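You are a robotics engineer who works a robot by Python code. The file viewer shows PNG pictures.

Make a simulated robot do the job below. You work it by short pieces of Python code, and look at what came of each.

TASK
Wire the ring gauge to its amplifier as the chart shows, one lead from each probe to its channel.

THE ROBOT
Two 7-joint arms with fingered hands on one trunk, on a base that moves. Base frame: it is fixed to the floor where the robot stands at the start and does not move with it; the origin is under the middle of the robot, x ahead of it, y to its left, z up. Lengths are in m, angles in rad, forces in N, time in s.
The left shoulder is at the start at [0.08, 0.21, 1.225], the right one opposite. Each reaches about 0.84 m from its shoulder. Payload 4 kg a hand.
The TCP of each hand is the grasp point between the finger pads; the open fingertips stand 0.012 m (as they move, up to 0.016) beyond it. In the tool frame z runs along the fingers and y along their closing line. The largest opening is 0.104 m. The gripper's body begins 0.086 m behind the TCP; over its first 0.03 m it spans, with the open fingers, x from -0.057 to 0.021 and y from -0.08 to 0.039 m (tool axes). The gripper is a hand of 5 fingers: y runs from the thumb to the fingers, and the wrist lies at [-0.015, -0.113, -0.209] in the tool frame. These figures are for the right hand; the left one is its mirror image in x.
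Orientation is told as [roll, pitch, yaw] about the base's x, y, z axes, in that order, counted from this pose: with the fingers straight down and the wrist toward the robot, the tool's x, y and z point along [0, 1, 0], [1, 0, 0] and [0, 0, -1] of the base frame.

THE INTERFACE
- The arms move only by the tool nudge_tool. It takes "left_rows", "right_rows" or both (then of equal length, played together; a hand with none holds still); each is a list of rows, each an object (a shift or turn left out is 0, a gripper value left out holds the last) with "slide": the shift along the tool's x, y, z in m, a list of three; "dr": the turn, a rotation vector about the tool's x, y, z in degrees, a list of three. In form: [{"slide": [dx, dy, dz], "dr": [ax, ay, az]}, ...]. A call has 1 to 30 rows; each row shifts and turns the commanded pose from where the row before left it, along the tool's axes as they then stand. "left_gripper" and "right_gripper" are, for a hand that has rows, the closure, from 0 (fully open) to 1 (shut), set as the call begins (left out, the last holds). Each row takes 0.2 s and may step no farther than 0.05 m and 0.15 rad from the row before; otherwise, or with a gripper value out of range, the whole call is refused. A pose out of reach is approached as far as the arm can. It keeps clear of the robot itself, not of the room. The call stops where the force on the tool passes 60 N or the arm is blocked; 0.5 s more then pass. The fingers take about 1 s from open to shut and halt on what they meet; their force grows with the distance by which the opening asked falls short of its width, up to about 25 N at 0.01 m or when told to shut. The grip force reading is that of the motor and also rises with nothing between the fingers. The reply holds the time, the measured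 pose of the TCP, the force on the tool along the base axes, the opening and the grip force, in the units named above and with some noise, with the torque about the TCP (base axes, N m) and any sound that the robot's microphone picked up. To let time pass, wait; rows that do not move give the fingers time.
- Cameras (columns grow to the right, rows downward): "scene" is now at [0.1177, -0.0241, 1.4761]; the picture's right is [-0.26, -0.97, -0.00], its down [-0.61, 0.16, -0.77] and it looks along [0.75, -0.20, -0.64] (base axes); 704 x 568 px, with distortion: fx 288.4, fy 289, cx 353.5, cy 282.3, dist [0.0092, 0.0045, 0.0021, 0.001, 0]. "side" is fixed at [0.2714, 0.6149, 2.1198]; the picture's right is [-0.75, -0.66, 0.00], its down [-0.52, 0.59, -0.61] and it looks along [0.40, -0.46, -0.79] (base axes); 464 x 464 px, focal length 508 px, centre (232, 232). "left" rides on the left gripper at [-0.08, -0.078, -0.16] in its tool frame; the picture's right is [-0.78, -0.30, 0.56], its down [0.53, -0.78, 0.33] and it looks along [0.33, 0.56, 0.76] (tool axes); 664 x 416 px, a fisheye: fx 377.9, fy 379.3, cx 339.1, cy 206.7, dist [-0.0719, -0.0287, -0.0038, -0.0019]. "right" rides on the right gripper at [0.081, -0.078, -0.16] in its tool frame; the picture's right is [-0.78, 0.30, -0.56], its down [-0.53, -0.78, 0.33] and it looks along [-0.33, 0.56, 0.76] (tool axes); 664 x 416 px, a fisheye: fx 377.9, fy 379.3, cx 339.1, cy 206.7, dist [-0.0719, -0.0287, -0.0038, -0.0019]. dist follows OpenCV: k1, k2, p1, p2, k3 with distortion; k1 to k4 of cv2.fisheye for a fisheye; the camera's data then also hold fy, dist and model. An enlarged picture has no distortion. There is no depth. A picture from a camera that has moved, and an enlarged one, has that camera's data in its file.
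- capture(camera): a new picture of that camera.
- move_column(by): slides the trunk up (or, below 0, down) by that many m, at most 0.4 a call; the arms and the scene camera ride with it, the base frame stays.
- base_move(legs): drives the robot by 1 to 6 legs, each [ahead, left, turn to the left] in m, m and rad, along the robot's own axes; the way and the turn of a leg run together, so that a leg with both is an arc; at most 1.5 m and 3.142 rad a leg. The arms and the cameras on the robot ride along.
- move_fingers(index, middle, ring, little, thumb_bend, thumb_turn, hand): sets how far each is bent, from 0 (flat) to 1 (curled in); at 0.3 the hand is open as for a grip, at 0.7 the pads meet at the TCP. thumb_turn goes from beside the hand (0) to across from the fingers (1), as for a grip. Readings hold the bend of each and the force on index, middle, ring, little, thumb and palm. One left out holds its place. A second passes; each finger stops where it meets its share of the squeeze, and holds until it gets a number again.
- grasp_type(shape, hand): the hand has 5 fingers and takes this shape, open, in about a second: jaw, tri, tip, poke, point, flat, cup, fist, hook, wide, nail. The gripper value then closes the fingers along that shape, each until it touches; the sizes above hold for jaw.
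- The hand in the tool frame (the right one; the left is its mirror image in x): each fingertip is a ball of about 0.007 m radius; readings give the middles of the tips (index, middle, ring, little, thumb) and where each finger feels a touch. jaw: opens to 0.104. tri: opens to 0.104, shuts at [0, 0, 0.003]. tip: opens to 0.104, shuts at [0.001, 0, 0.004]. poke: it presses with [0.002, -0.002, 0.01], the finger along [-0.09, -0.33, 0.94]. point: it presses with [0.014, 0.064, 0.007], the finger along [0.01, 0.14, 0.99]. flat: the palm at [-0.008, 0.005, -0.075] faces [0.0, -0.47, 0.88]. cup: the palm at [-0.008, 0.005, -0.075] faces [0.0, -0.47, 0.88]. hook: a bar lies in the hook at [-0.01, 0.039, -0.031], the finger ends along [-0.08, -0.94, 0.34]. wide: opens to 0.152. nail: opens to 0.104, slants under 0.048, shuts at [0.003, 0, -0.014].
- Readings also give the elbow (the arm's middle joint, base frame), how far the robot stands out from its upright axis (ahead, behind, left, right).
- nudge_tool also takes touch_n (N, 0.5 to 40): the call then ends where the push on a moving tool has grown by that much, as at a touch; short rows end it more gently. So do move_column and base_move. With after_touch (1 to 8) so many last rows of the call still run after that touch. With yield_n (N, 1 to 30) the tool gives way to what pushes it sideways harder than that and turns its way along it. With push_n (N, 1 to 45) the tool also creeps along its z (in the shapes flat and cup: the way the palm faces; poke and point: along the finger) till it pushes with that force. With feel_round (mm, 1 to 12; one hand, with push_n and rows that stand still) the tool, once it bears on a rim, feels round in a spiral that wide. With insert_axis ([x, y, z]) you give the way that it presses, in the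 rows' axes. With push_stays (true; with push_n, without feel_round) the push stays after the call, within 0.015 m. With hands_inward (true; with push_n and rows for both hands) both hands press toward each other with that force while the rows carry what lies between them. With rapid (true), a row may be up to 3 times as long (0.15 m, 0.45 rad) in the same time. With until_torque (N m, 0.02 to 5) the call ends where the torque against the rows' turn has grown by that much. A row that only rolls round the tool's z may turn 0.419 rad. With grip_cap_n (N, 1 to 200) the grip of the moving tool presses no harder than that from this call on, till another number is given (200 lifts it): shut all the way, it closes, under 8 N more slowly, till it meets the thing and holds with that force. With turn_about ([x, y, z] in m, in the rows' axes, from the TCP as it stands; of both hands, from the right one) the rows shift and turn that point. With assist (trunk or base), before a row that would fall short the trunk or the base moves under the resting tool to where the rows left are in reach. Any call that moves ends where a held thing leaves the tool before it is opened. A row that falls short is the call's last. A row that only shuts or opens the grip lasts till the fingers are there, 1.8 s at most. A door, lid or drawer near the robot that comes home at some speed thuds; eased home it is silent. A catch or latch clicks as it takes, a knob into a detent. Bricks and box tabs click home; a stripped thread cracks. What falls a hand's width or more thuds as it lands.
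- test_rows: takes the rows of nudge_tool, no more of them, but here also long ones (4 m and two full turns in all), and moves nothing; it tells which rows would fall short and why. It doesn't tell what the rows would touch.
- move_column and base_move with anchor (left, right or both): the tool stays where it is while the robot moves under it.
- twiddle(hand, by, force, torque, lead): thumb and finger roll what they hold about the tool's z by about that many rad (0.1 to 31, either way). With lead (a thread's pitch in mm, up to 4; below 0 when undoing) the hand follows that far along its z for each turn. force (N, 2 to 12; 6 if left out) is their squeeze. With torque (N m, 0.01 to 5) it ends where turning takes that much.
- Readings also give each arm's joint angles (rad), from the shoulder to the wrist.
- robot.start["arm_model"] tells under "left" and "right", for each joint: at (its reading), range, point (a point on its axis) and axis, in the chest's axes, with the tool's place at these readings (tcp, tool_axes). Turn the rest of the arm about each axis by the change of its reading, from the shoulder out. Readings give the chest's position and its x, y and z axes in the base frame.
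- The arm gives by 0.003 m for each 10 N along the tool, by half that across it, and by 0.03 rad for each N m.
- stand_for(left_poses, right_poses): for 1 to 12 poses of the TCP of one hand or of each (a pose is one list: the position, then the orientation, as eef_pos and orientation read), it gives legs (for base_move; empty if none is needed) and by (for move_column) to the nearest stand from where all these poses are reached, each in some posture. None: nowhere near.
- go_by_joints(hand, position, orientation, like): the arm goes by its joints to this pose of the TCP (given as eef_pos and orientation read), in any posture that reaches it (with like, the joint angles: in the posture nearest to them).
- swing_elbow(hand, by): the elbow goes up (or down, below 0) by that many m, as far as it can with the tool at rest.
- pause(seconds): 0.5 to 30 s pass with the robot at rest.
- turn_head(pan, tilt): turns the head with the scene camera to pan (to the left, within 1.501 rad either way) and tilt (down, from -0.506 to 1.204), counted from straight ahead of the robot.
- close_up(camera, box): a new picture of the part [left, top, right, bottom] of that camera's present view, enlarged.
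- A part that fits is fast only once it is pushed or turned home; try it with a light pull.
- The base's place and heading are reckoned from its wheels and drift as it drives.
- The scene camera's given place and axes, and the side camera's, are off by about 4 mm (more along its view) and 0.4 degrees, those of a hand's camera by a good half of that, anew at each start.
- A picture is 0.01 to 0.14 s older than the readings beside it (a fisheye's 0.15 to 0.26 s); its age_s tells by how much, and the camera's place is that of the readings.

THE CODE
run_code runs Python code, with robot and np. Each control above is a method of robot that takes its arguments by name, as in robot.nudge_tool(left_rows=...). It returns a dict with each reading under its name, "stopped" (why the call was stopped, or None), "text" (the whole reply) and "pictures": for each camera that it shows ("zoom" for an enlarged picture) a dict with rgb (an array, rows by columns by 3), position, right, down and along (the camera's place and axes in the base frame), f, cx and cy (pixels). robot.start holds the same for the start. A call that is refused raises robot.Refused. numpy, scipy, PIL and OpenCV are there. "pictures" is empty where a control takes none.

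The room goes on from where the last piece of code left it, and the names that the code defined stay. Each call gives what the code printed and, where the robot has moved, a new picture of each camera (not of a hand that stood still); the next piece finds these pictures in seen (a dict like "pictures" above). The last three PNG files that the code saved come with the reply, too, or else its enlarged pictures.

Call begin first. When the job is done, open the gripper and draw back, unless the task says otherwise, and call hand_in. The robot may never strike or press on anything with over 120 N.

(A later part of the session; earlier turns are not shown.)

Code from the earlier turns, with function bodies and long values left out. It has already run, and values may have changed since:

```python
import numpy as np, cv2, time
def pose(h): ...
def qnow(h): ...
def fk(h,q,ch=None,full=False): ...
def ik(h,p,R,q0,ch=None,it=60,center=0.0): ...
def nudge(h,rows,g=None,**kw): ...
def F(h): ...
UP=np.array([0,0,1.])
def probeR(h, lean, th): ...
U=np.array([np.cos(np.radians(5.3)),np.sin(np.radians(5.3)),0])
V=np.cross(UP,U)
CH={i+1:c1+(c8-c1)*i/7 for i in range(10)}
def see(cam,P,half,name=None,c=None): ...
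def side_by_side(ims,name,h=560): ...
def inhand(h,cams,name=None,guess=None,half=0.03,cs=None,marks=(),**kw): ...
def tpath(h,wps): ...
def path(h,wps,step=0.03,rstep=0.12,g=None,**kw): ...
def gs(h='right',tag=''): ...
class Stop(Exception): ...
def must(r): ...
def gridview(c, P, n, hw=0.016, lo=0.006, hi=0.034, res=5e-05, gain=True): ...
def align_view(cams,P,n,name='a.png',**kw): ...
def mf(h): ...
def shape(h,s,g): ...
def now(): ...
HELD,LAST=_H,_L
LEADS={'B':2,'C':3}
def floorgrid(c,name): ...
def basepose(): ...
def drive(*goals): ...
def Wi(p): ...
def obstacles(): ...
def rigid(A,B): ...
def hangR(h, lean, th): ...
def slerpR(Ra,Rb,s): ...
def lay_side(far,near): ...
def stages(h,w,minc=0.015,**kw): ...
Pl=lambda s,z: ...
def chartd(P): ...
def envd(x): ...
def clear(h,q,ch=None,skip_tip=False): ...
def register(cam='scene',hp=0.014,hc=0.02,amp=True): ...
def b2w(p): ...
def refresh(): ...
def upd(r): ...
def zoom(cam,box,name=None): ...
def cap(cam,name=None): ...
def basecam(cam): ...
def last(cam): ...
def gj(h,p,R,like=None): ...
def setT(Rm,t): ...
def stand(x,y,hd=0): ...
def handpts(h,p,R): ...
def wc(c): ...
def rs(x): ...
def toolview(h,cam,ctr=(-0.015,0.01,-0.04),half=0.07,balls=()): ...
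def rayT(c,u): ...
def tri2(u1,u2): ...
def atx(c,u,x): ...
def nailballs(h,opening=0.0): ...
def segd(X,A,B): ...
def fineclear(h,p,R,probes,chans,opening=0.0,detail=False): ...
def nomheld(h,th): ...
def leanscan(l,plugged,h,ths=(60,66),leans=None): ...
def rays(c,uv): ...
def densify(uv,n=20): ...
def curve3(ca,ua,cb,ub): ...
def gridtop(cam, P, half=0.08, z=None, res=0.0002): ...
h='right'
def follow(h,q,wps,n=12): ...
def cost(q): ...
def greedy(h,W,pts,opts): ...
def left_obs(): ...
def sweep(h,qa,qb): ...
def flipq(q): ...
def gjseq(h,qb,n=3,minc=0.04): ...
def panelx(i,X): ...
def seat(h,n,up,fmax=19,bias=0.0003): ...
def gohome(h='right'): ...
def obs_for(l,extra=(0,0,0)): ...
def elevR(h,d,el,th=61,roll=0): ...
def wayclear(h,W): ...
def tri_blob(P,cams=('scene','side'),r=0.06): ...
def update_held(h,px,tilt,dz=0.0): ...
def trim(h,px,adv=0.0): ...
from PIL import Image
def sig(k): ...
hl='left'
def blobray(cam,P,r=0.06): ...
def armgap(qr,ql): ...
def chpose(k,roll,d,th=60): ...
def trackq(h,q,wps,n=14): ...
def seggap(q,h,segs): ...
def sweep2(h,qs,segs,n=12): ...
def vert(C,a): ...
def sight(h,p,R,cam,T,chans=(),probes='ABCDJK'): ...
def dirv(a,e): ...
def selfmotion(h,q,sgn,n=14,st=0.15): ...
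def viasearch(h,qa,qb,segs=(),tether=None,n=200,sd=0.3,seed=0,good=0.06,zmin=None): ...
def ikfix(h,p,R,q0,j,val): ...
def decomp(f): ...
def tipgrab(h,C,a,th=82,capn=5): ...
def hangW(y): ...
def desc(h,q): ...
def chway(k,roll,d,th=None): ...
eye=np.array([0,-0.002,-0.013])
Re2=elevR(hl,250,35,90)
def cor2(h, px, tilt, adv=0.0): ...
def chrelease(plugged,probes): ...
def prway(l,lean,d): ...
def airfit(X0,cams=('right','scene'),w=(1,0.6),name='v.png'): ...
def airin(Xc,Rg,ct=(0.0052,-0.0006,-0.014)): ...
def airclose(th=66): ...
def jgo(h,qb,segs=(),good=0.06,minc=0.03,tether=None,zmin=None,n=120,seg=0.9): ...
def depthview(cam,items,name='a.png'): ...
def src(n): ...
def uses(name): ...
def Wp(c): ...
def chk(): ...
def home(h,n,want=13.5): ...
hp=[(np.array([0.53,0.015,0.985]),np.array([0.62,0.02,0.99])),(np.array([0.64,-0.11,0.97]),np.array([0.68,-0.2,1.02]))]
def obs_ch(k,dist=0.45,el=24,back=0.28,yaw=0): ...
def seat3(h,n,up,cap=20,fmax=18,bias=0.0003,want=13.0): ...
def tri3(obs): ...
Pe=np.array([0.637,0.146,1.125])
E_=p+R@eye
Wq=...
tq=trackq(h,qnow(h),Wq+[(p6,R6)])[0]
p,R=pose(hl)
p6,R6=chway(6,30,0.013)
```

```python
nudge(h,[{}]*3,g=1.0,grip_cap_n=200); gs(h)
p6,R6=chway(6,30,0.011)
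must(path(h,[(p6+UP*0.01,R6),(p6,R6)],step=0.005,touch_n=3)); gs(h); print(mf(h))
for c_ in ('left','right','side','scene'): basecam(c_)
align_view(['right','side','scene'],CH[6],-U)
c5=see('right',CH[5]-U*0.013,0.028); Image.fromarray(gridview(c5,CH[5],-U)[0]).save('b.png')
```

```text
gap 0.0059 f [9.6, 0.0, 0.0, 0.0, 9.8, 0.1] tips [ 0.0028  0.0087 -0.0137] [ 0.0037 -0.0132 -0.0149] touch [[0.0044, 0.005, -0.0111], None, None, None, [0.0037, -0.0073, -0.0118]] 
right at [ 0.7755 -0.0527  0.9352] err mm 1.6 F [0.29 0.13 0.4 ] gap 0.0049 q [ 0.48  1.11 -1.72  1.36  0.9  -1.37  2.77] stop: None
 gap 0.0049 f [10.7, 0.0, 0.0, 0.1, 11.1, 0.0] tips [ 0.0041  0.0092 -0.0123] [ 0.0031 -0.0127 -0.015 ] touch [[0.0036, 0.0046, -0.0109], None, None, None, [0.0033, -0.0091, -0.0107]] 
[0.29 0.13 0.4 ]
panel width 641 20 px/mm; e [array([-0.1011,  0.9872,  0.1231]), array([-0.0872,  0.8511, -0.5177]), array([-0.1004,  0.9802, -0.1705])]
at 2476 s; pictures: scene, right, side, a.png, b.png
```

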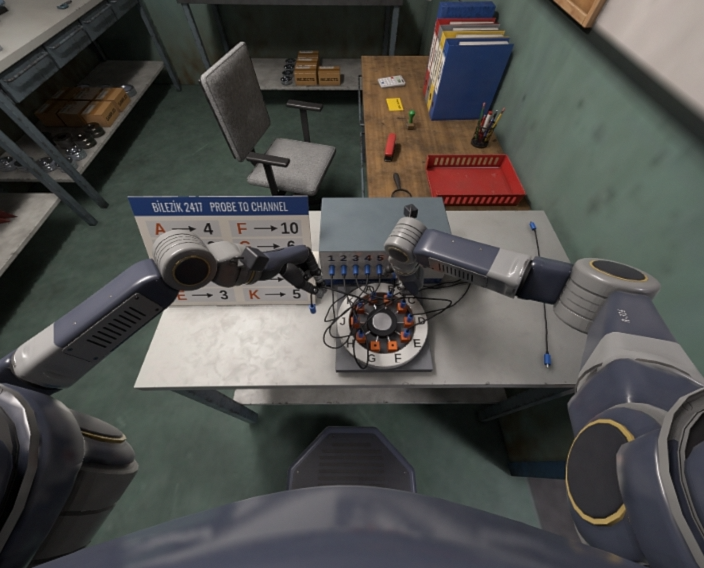

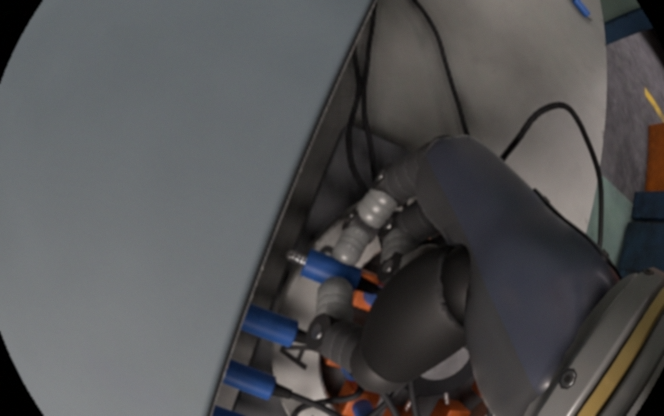

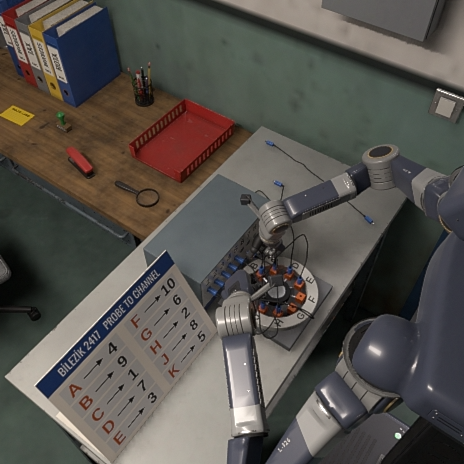

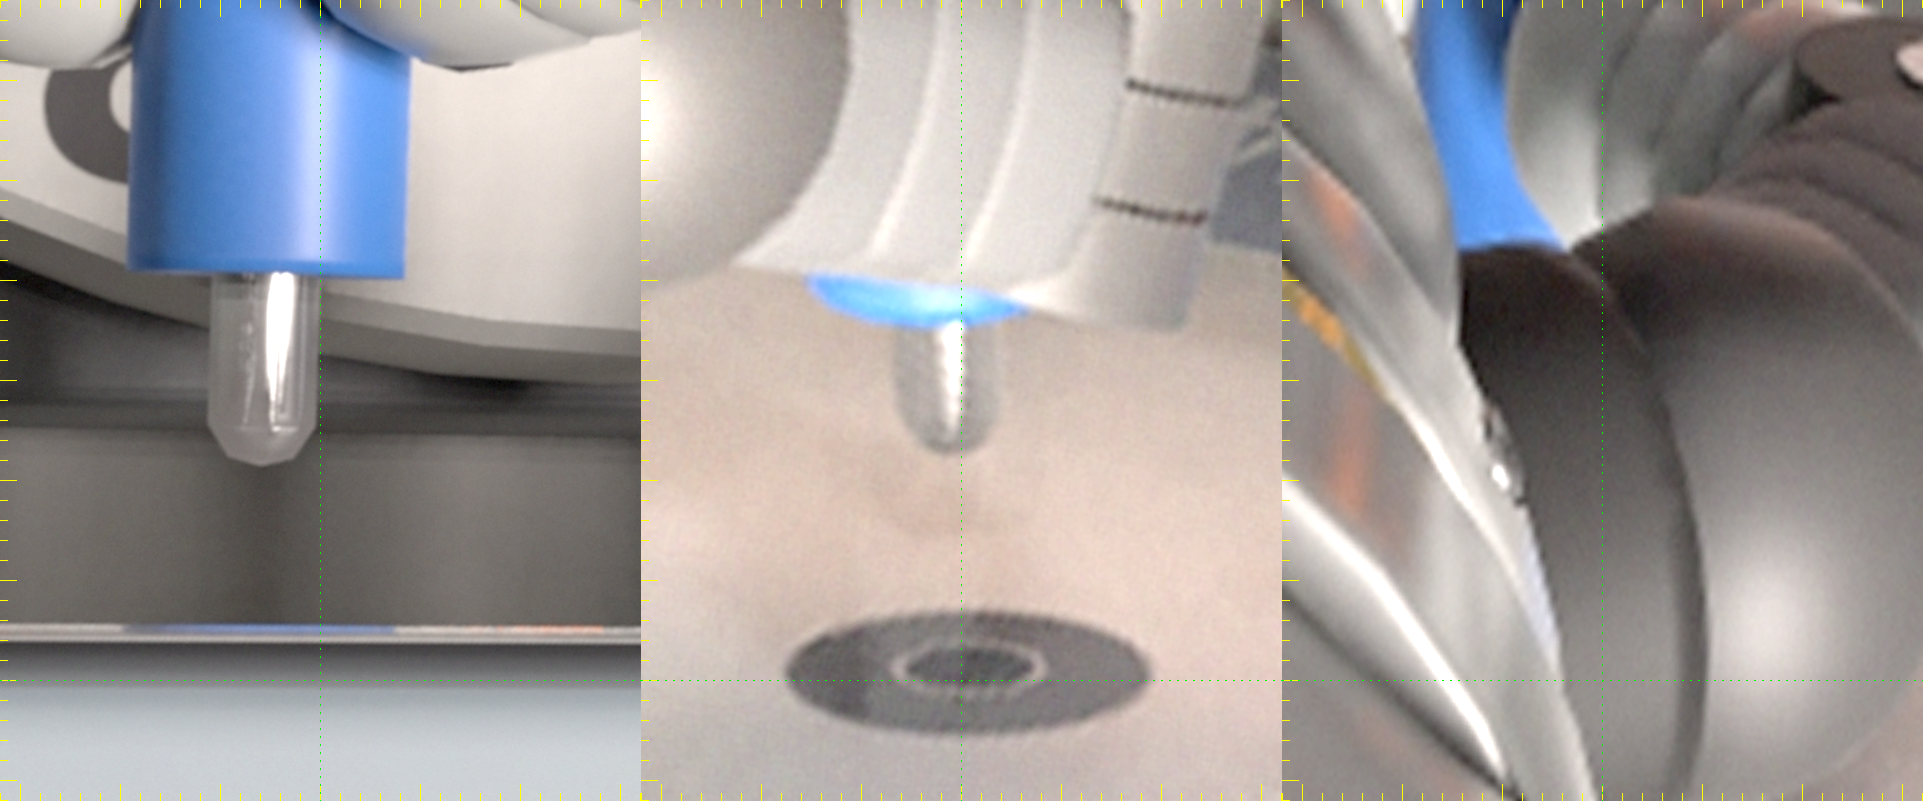

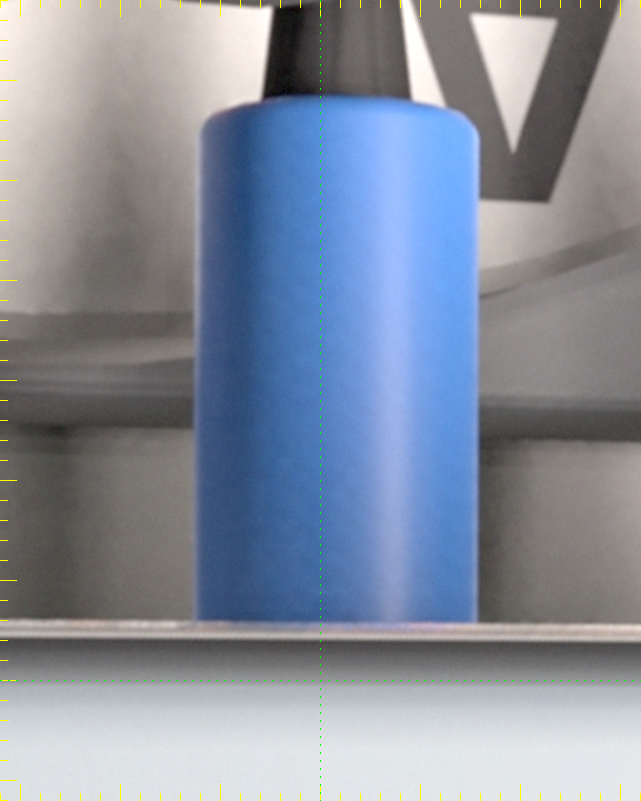

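```python
LAST['es']=LAST['es'][:2]; LAST['acs']=LAST['acs'][:2]
cor2(h,[-73,-22],[-1.2,0.5],0.005)
upd(robot.pause(seconds=0.5)); print(mf(h)); gs(h)
for c_ in ('left','right','side'): basecam(c_)
align_view(['right','side'],CH[6],-U)
c5=see('right',CH[5]-U*0.013,0.028); Image.fromarray(np.hstack([np.array(Image.open('a.png')),gridview(c5,CH[5],-U)[0]])).save('a.png')
```

```text
shift mm [4.99 3.41 2.23] turn [ 0.3 -2.4  0.9]
[ 0.33 -0.17  0.23]
 gap 0.0049 f [11.1, 0.0, 0.0, 0.1, 11.2, 0.0] tips [ 0.0041  0.0092 -0.0123] [ 0.0031 -0.0127 -0.015 ] touch [[0.0028, 0.0053, -0.0102], None, None, None, [0.0035, -0.0076, -0.0112]] 
panel width 641 20 px/mm; e [array([-0.1014,  0.9899,  0.0992]), array([-0.0872,  0.8511, -0.5177])]
at 2483 s; pictures: scene, right, side, a.png
```

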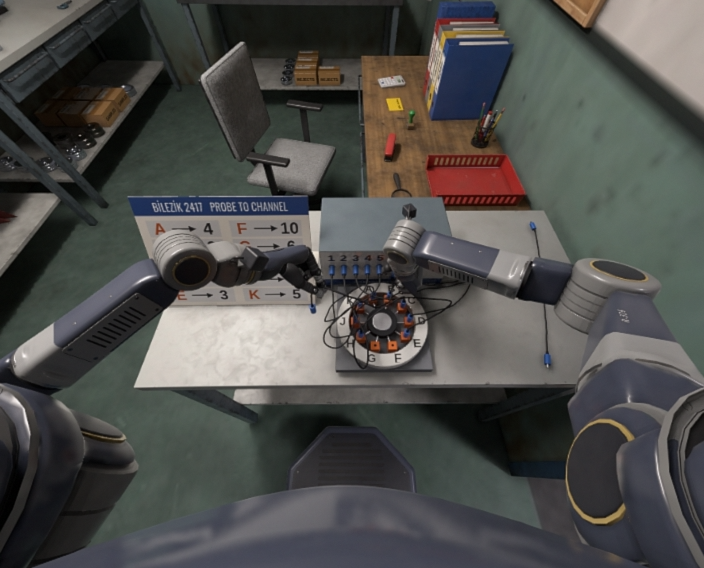

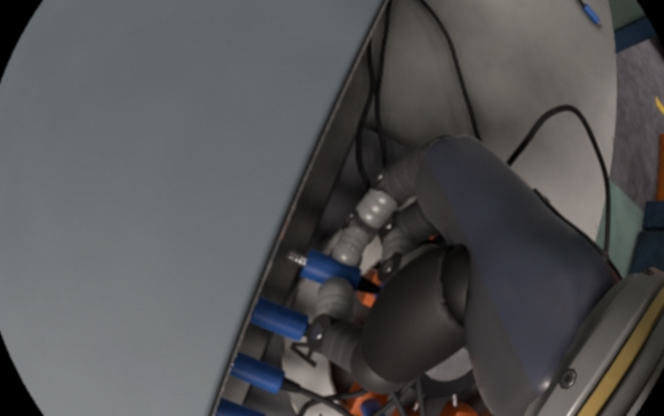

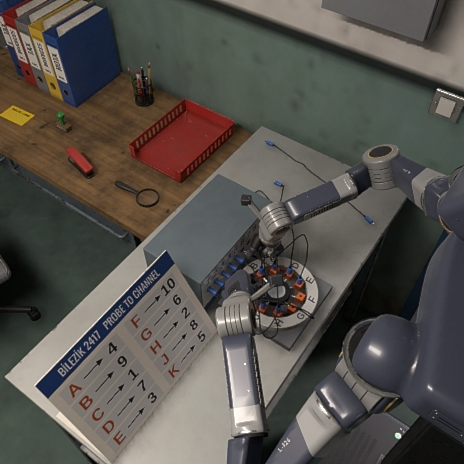

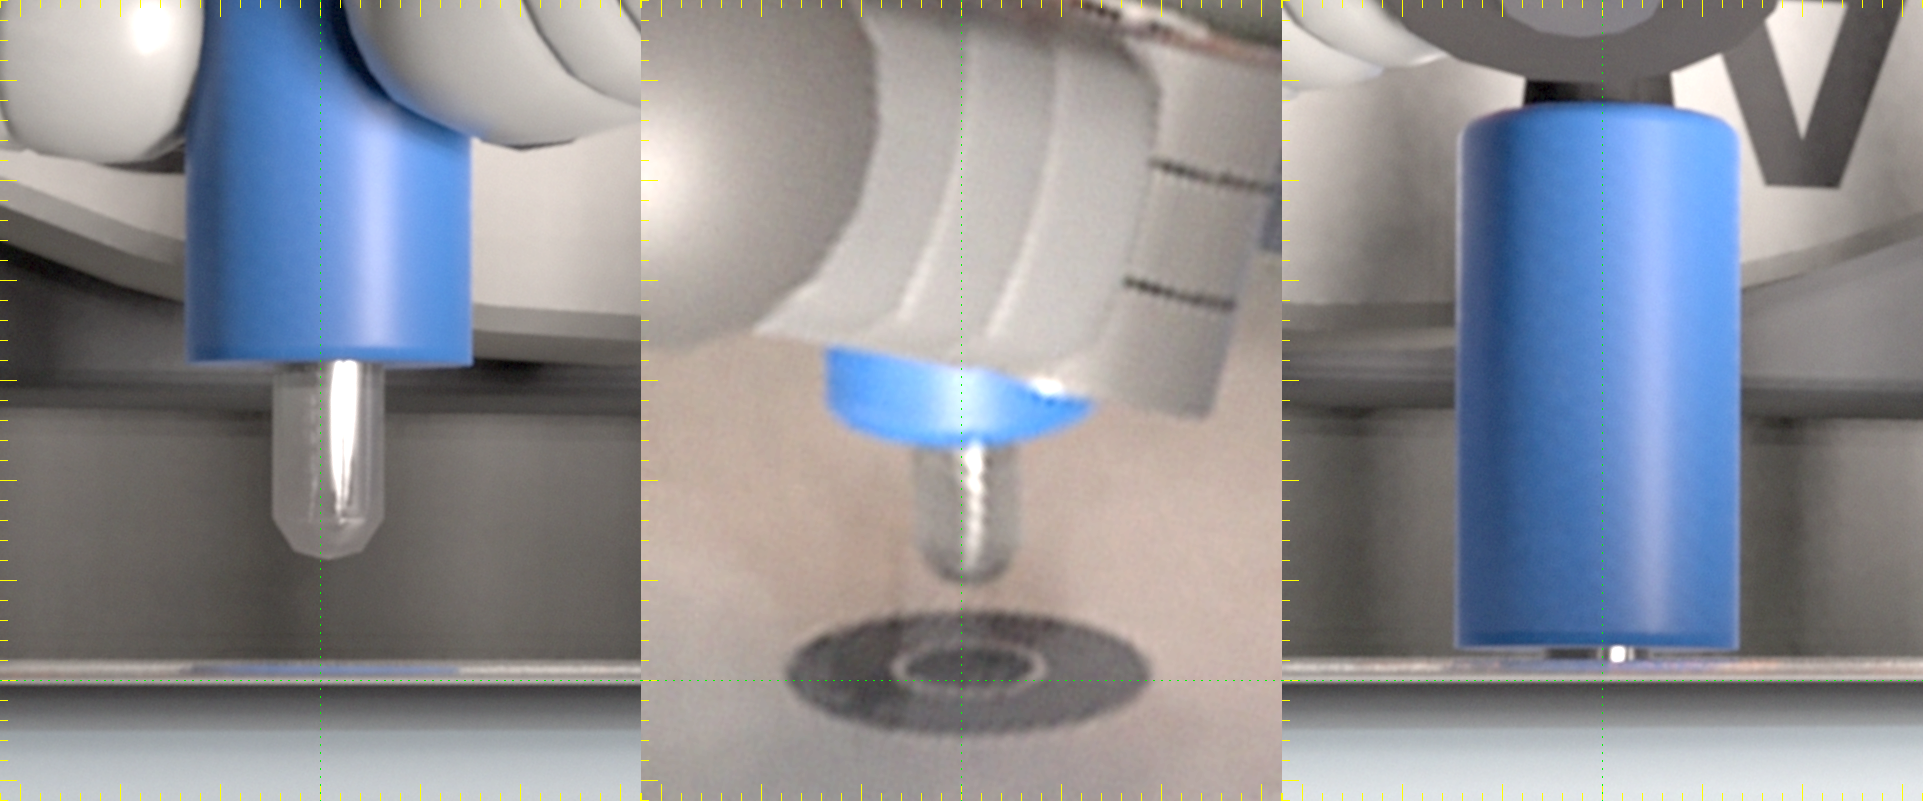

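```python
cor2(h,[11,-1],[0,0],0.0)
sn=seat3(h,-U,0.0048,cap=200,want=14.5)
for c_ in ('right','side'): basecam(c_)
align_view(['right','side'],CH[6],-U)
```

```text
shift mm [ 0.05 -0.46 -0.87] turn [0. 0. 0.]
  depth 3.7 push 2.1 side 0.5 (thumb -0.1) grip [22.5, 22.9] 
  depth 5.0 push 3.8 side 0.5 (thumb 0.0) grip [22.2, 21.6] 
  depth 5.1 push 4.6 side 0.5 (thumb 0.2) grip [22.9, 22.8] 
  depth 6.2 push 8.0 side 1.2 (thumb -1.2) grip [23.8, 22.5] 
  depth 7.5 push 9.4 side 1.3 (thumb -1.3) grip [24.3, 22.6] 
   HEARD snap
  depth 12.0 push 8.5 side 1.8 (thumb -1.8) grip [25.4, 22.5] 
  depth 13.0 push 8.2 side 1.2 (thumb -1.2) grip [25.1, 23.2] 
  depth 13.4 push 11.8 side 1.5 (thumb -1.5) grip [26.3, 22.3] 
  depth 13.5 push 13.1 side 2.5 (thumb -2.2) grip [26.5, 22.9] 
  depth 13.7 push 14.8 side 3.2 (thumb -3.2) grip [27.3, 22.3] 
snap True
panel width 641 20 px/mm; e [array([-0.1014,  0.9895,  0.103 ]), array([-0.0872,  0.8511, -0.5177])]
at 2503 s; pictures: scene, right, side, a.png
```

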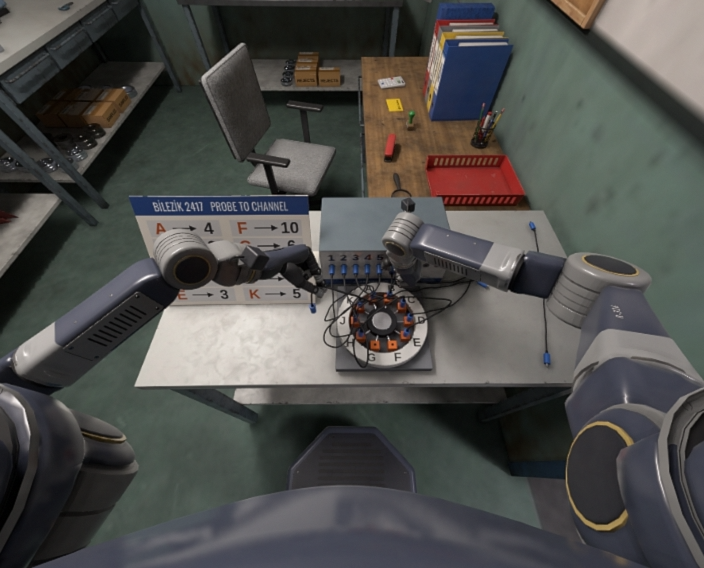

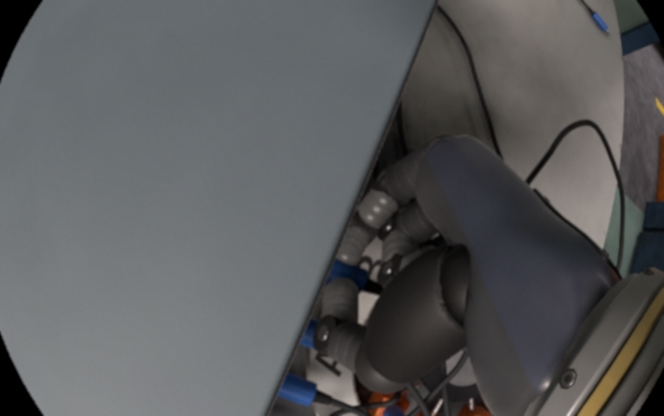

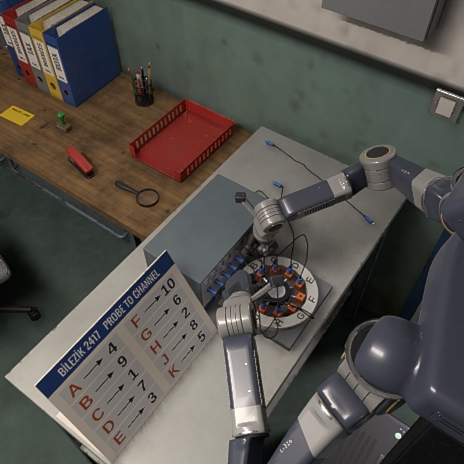

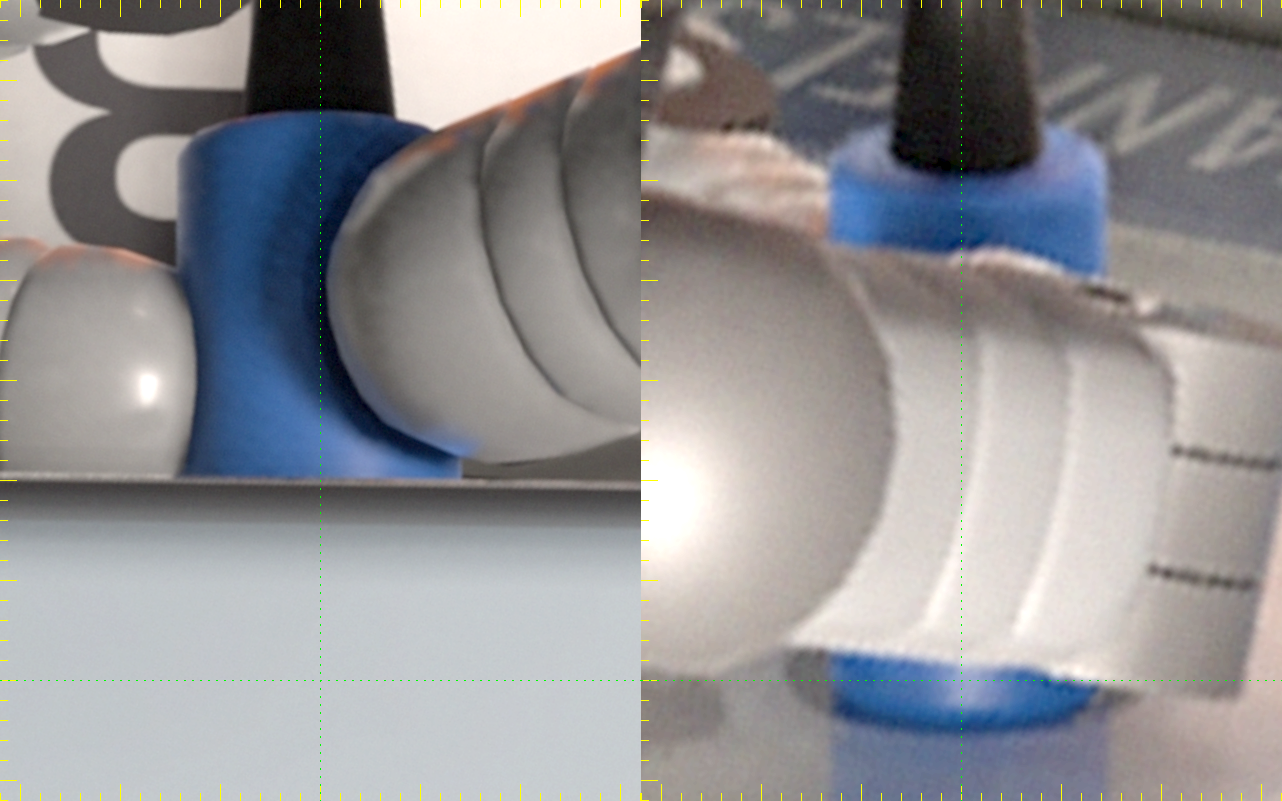

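```python
chrelease([1,2,3,4,5],'ABCDEHJK'); LEADS['G']=7
p,R=pose(h); must(path(h,[(p+UP*0.05-V*0.03,R),(np.array([0.77,-0.17,1.14]),R)],step=0.02,touch_n=3))
p,R=pose(hl); must(path(hl,[(np.array([0.604,0.122,1.092]),R)],step=0.006,touch_n=2)); print(mf(hl))
r=upd(robot.base_move(legs=[[-0.07,0,0]],anchor='left',touch_n=4)); print(r['stopped'], pose(hl)[0], pose(h)[0], qnow(hl), qnow(h))
upd(robot.pause(seconds=1.0))
try: register()
except Stop as e: print(e)
X=tri_blob(np.array([0.61,0.145,0.97]),('scene','left'))
basecam('side'); Pq=np.array([0.66,0.03,0.97])
side_by_side([see('scene',Pq,0.2)['rgb'],see('side',Pq,0.2)['rgb']],'a.png',h=640)
```

```text
pull -3.6 N after 3.5 mm
every row is in reach [(0.0131, 'amp', 0), (0.0209, 'amp', 0), (0.0515, 'amp', 0)]
right at [ 0.7669 -0.0846  1.0454] err mm 0.1 F [-1.27  0.68 -0.1 ] gap 0.0206 q [ 0.64  1.28 -1.61  1.65  1.01 -1.56  2.76] stop: None
right at [ 0.7704 -0.169   1.1396] err mm 1.1 F [ 0.41 -0.06 -0.8 ] gap 0.0206 q [ 0.88  1.47 -1.43  1.74  1.22 -1.67  2.55] stop: None
left at [0.6047 0.1215 1.0919] err mm 0.9 F [ 0.83 -0.22 -0.9 ] gap 0.0 q [ 1.36  1.   -1.73  2.1   1.32 -0.92  0.43] stop: None
[ 0.83 -0.22 -0.9 ]
None [0.6058 0.1209 1.0928] [ 0.7027 -0.1759  1.1382] [ 1.131  1.035 -1.573  1.848  1.431 -0.923  0.354] [ 0.88   1.466 -1.44   1.735  1.218 -1.667  2.55 ]
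resid mm [0.3 0.2 0.1 0.2 0.3 0.1]
resid mm [0.3 0.2 0.1 0.2 0.3 0.1]
re-registered: yaw -0.04 ring shift mm [ 0.5 -0.7  0. ]
blob [0.6182 0.1523 0.9761] miss mm [np.float64(1.2), np.float64(1.2)]
at 2530 s; pictures: scene, right, left, side, a.png
```

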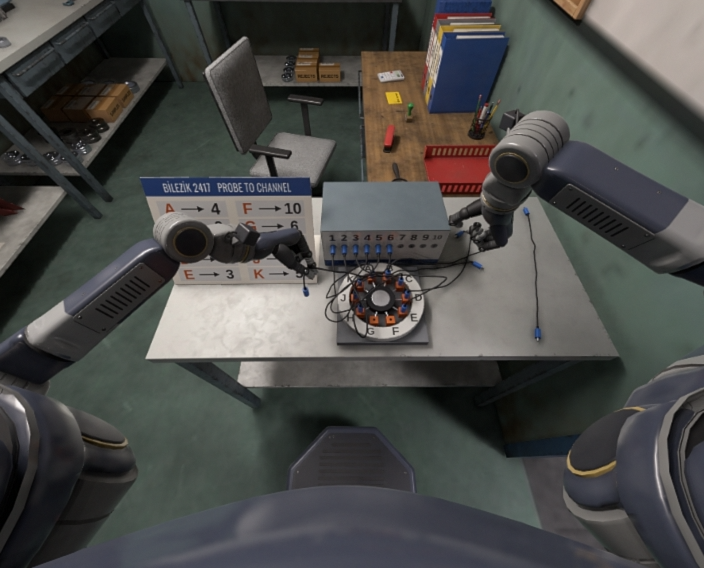

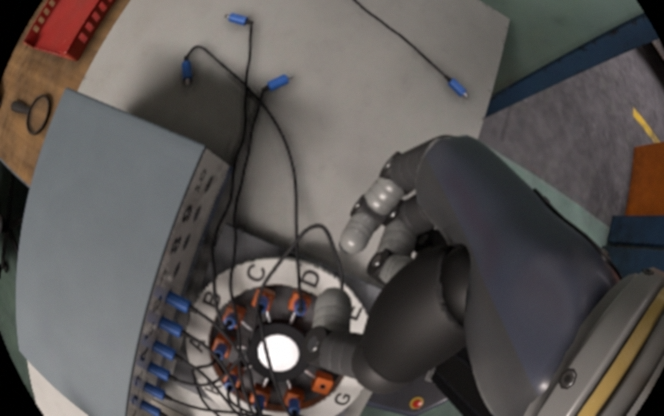

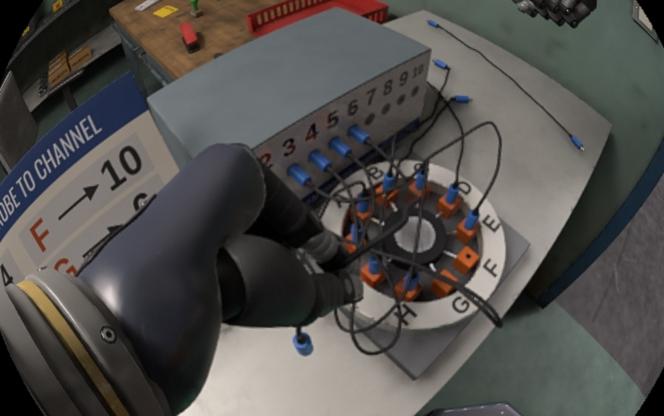

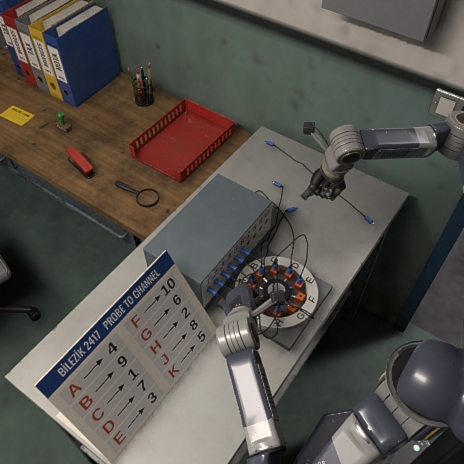

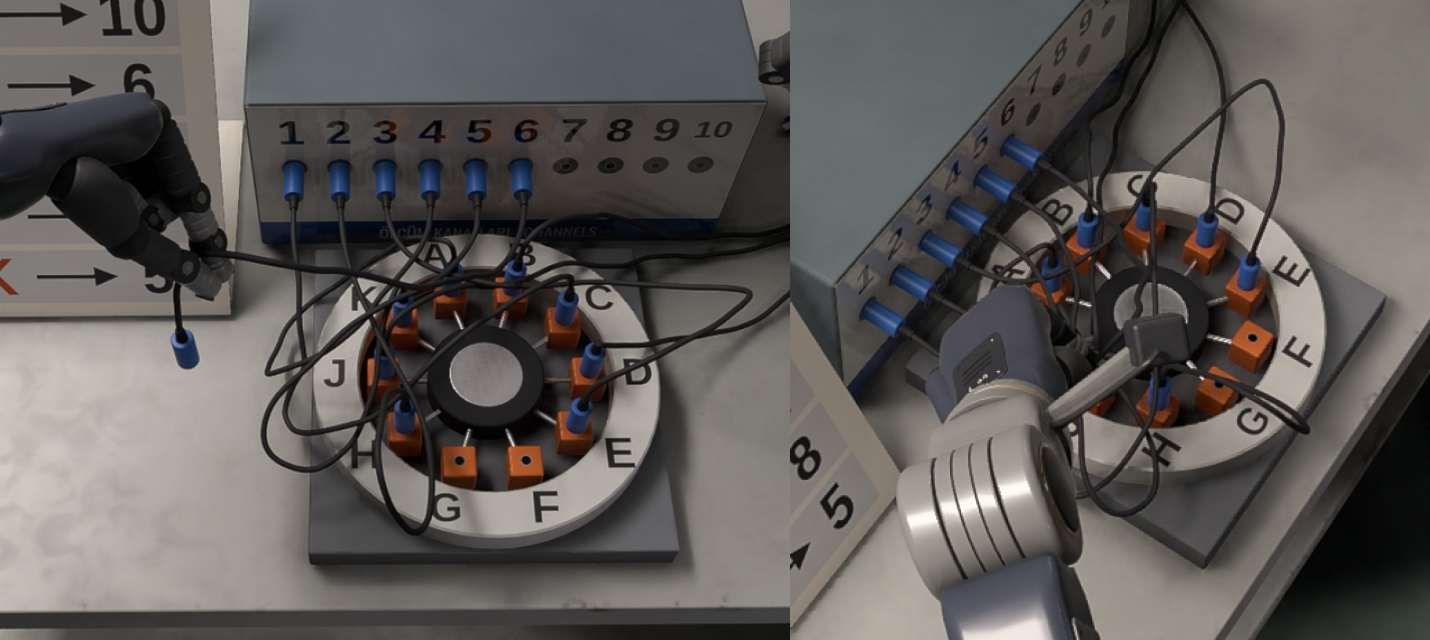

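```python
Rg=probeR(h,200,66); pg=X-Rg@np.array([0.0052,-0.0006,-0.014]); pe=pose(hl)[0]
segs=hp+[(CH[6]-U*0.04,pe),(pe,X)]
qs=np.array([-0.2,-0.12,0.12,2.38,-2.25,1.32,1.16])
qm,e=ik(h,np.array([0.56,-0.07,1.17]),Rg,qs); print(qm,e,clear(h,qm),sweep2(h,[qnow(h),qm],segs))
for t in np.linspace(0,1,6):
    q=qnow(h)+(qm-qnow(h))*t; print(np.round(q,2),np.round(fk(h,q)[0],3),clear(h,q))
for ln in (190,200):
    R_=probeR(h,ln,66); p_=X-R_@np.array([0.0052,-0.0006,-0.014])
    for pp in (p_,p_-R_[:,2]*0.075,p_-R_[:,2]*0.11+UP*0.01):
        q,e=ik(h,pp,R_,np.array([-0.41,-0.45,0.08,1.97,-2.07,0.8,0.69])); print(ln,np.round(pp,3),np.round(q,2),'%.1e'%e,clear(h,q),round(seggap(q,h,hp),3),round(armgap(q,qnow(hl)),3))
```

```text
[-0.0249 -0.1273  0.3367  2.3836 -1.9841  1.5348  1.0201] 9.01876629310869e-07 (0.263, 'ring', 0) [((0.166, 'cab', 7), np.float64(0.166), 0.116)]
[ 0.88  1.47 -1.44  1.74  1.22 -1.67  2.55] [ 0.698 -0.174  1.143] (0.166, 'cab', 7)
[ 0.7   1.15 -1.08  1.87  0.58 -1.03  2.25] [ 0.777 -0.011  1.337] (0.232, 'cab', 7)
[ 0.52  0.83 -0.73  2.   -0.06 -0.39  1.94] [ 0.703 -0.03   1.526] (0.242, 'table', 7)
[ 0.34  0.51 -0.37  2.12 -0.7   0.25  1.63] [ 0.599 -0.064  1.544] (0.212, 'table', 7)
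[ 0.16  0.19 -0.02  2.25 -1.34  0.89  1.33] [ 0.58  -0.026  1.414] (0.244, 'table', 7)
[-0.02 -0.13  0.34  2.38 -1.98  1.53  1.02] [ 0.56 -0.07  1.17] (0.263, 'ring', 0)
190 [0.633 0.156 0.975] [-1.77  0.09  1.12  1.52 -2.83  0.35  1.42] 1.5e-04 (0.081, 'ring', 5) 0.043 0.059
190 [0.565 0.144 1.006] [ 0.53 -0.38 -1.08  1.77 -2.83  0.43  1.14] 6.9e-05 (0.128, 'ring', 0) 0.072 0.063
190 [0.534 0.138 1.03 ] [ 0.51 -0.57 -1.02  1.9  -2.83  0.48  0.99] 1.4e-05 (0.147, 'ring', 0) 0.094 0.064
200 [0.632 0.158 0.975] [-0.44  0.06 -0.18  1.51 -2.35  0.47  0.99] 4.6e-05 (0.068, 'ring', 5) 0.017 0.06
200 [0.568 0.135 1.006] [-0.38 -0.16 -0.28  1.79 -2.55  0.5   1.16] 2.1e-05 (0.123, 'ring', 0) 0.056 0.067
200 [0.538 0.124 1.03 ] [-0.33 -0.26 -0.35  1.94 -2.66  0.54  1.23] 5.2e-05 (0.14, 'ring', 0) 0.075 0.069
at 2530 s; pictures: none, as the robot has not moved
```

```python
QV1=np.array([1.02,1.23,-1.51,2.0,-0.42,-1.18,2.88]); QV2=np.array([0.76,1.3,-1.76,1.96,-0.91,-1.31,2.53])
qv0=(qnow(h)+QV1)/2
print(sweep2(h,[qnow(h),qv0,QV1,QV2,qm],segs))
for q in (qv0,QV1,QV2):
    must(gj(h,*fk(h,q),q))
S=sweep2(h,[qnow(h),qm],segs); print(S)
if S[0][0][0]>0.08 and S[0][1]>0.06: must(gj(h,*fk(h,qm),qm))
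```

```text
[((0.16, 'amp', 0), np.float64(0.277), 0.116), ((0.187, 'cab', 7), np.float64(0.269), 0.191), ((0.186, 'cab', 7), np.float64(0.161), 0.231), ((0.186, 'cab', 7), np.float64(0.151), 0.193)]
right gj [ 0.7987 -0.2106  1.2267] q [ 0.94  1.26 -1.4   1.88  0.34 -1.47  2.63] elbow [ 0.439 -0.429  1.263] stop None
right gj [ 0.7869 -0.1831  1.3745] q [ 1.01  1.16 -1.45  2.01 -0.44 -1.16  2.79] elbow [ 0.42  -0.431  1.233] stop None
right gj [ 0.7446 -0.0483  1.373 ] q [ 0.76  1.3  -1.75  1.96 -0.92 -1.31  2.52] elbow [ 0.483 -0.398  1.277] stop None
[((0.188, 'cab', 7), np.float64(0.15), 0.191)]
right gj [ 0.5581 -0.0704  1.1672] q [-0.01 -0.16  0.33  2.39 -1.97  1.52  1.  ] elbow [ 0.201 -0.2    1.066] stop None
at 2540 s; pictures: scene, right, side
```

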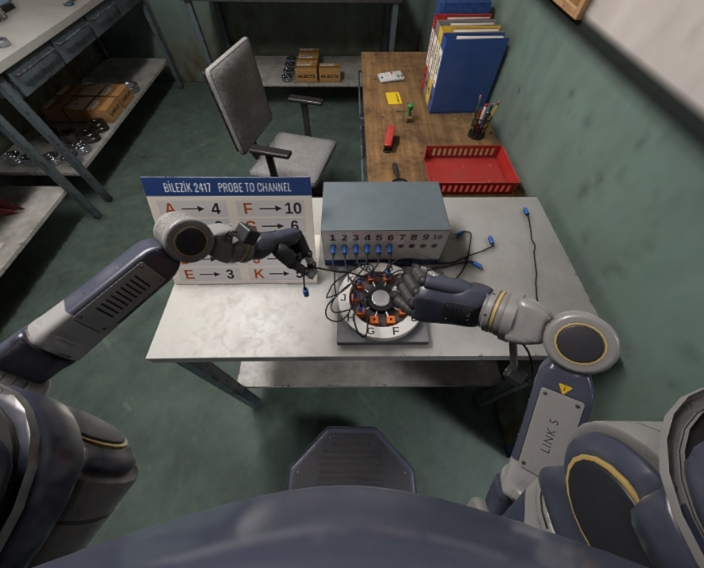

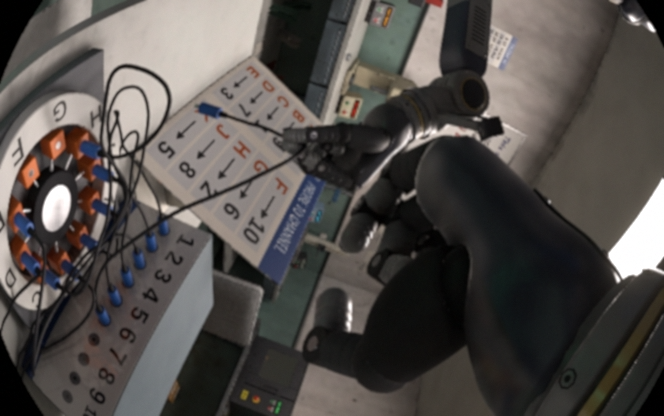

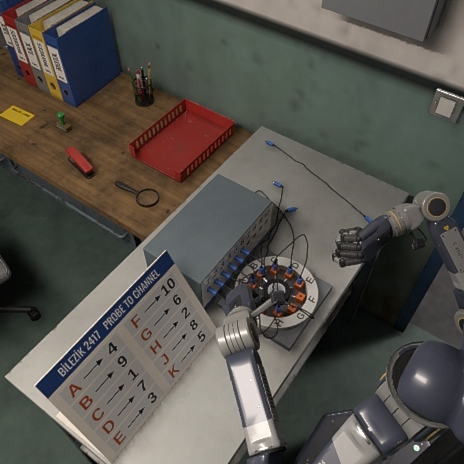

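```python
shape(h,'nail',0.74)
Wq=[(np.array([0.50,0.0,1.08]),Rg),(np.array([0.495,0.08,1.04]),Rg),(pg-Rg[:,2]*0.11-UP*0.005,Rg),(pg-Rg[:,2]*0.075,Rg)]
tq=trackq(h,qnow(h),Wq); print(tpath(h,Wq),tq)
if tq[0] is not None: print([(armgap(q,qnow(hl)),seggap(q,h,hp)) for q in tq[0]])
must(path(h,Wq,step=0.02,touch_n=3))
upd(robot.pause(seconds=1.0))
X=tri_blob(X,('right','scene'))
Xc=airfit(X)
```

```text
every row is in reach ([array([-0.29, -0.63,  0.05,  2.31, -2.13,  0.81,  0.76]), array([-0.05, -0.56, -0.44,  2.11, -2.42,  0.64,  0.8 ]), array([ 0.32, -0.41, -0.78,  1.9 , -2.46,  0.65,  0.79]), array([ 0.52, -0.32, -0.96,  1.79, -2.44,  0.66,  0.79])], 0.17)
[(np.float64(0.168), 0.09), (np.float64(0.121), 0.083), (np.float64(0.079), 0.067), (np.float64(0.068), 0.058)]
right at [0.567  0.1346 1.0047] err mm 1.2 F [0.19 0.12 1.2 ] gap 0.0268 q [ 0.06 -0.2  -0.66  1.8  -2.53  0.55  1.05] stop: None
blob [0.6149 0.1512 0.9814] miss mm [np.float64(0.8), np.float64(0.8)]
(array([0.6167, 0.1517, 0.9818]), array([ 0.0001, -0.0003, -1.    ]), [(163, 0.93), (173, 0.09)])
at 2558 s; pictures: scene, right, side, v.png
```

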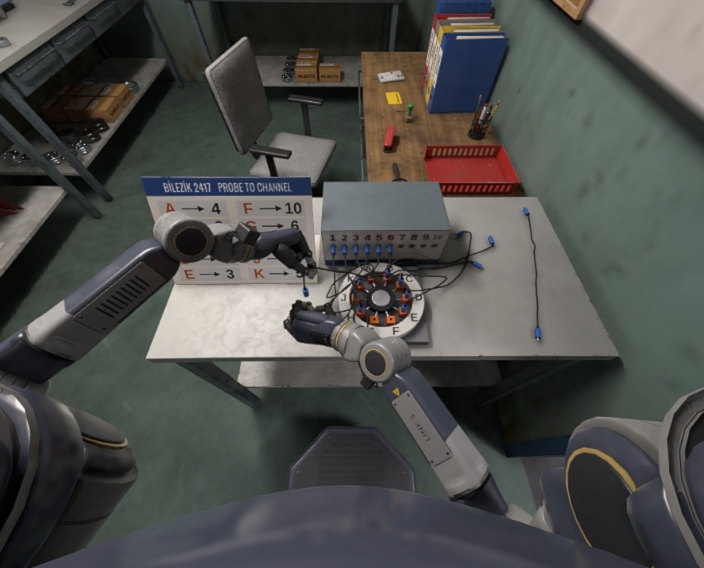

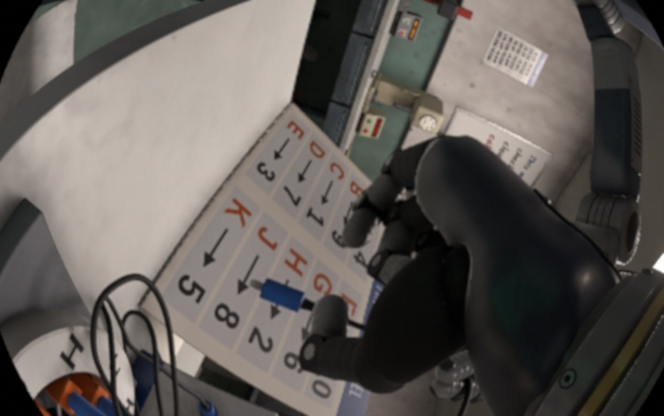

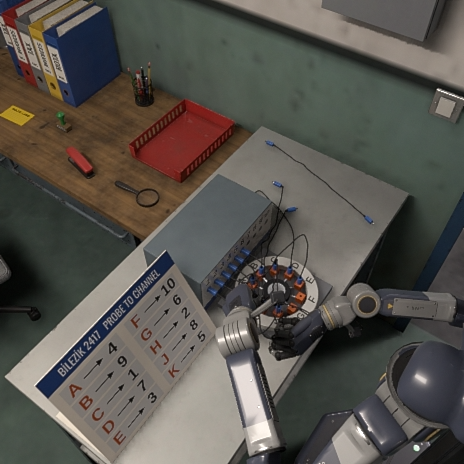

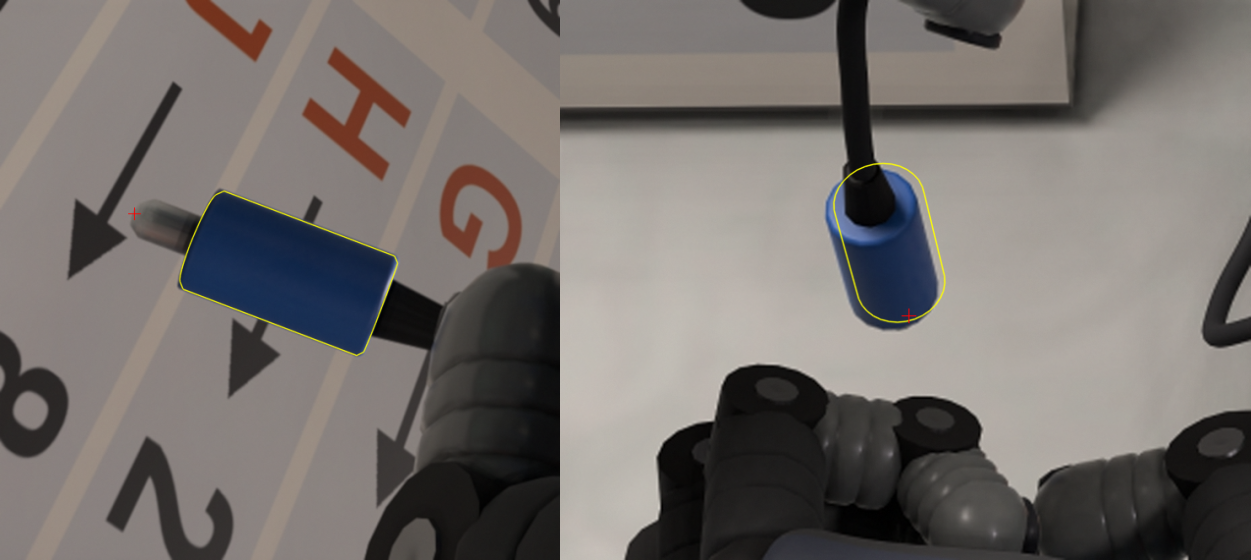

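```python
Xc=(Xc+X)/2
airin(Xc,Rg,ct=(0.0065,0.0,-0.0145)); gs(h); print(mf(h),mf(hl))
```

```text
right at [0.632  0.1567 0.9825] err mm 1.5 deg 0.4 F [ 0.42 -0.16 -0.2 ] stop: None
(array([0.62  , 0.1533, 0.9819]), array([ 0.0001,  0.    , -1.    ]), [(164, 0.91)]) tool [ 0.0058  0.001  -0.0112] Xc tool [ 0.0079  0.0007 -0.0152]
 gap 0.0268 f [0.1, 0.0, 0.0, 0.1, 0.0, 0.1] tips [ 0.0032  0.0209 -0.0144] [ 0.0028 -0.0217 -0.0145] touch None 
[ 0.09 -0.13  0.13] [ 0.12 -0.19  0.22]
at 2565 s; pictures: scene, right, side, v.png
```

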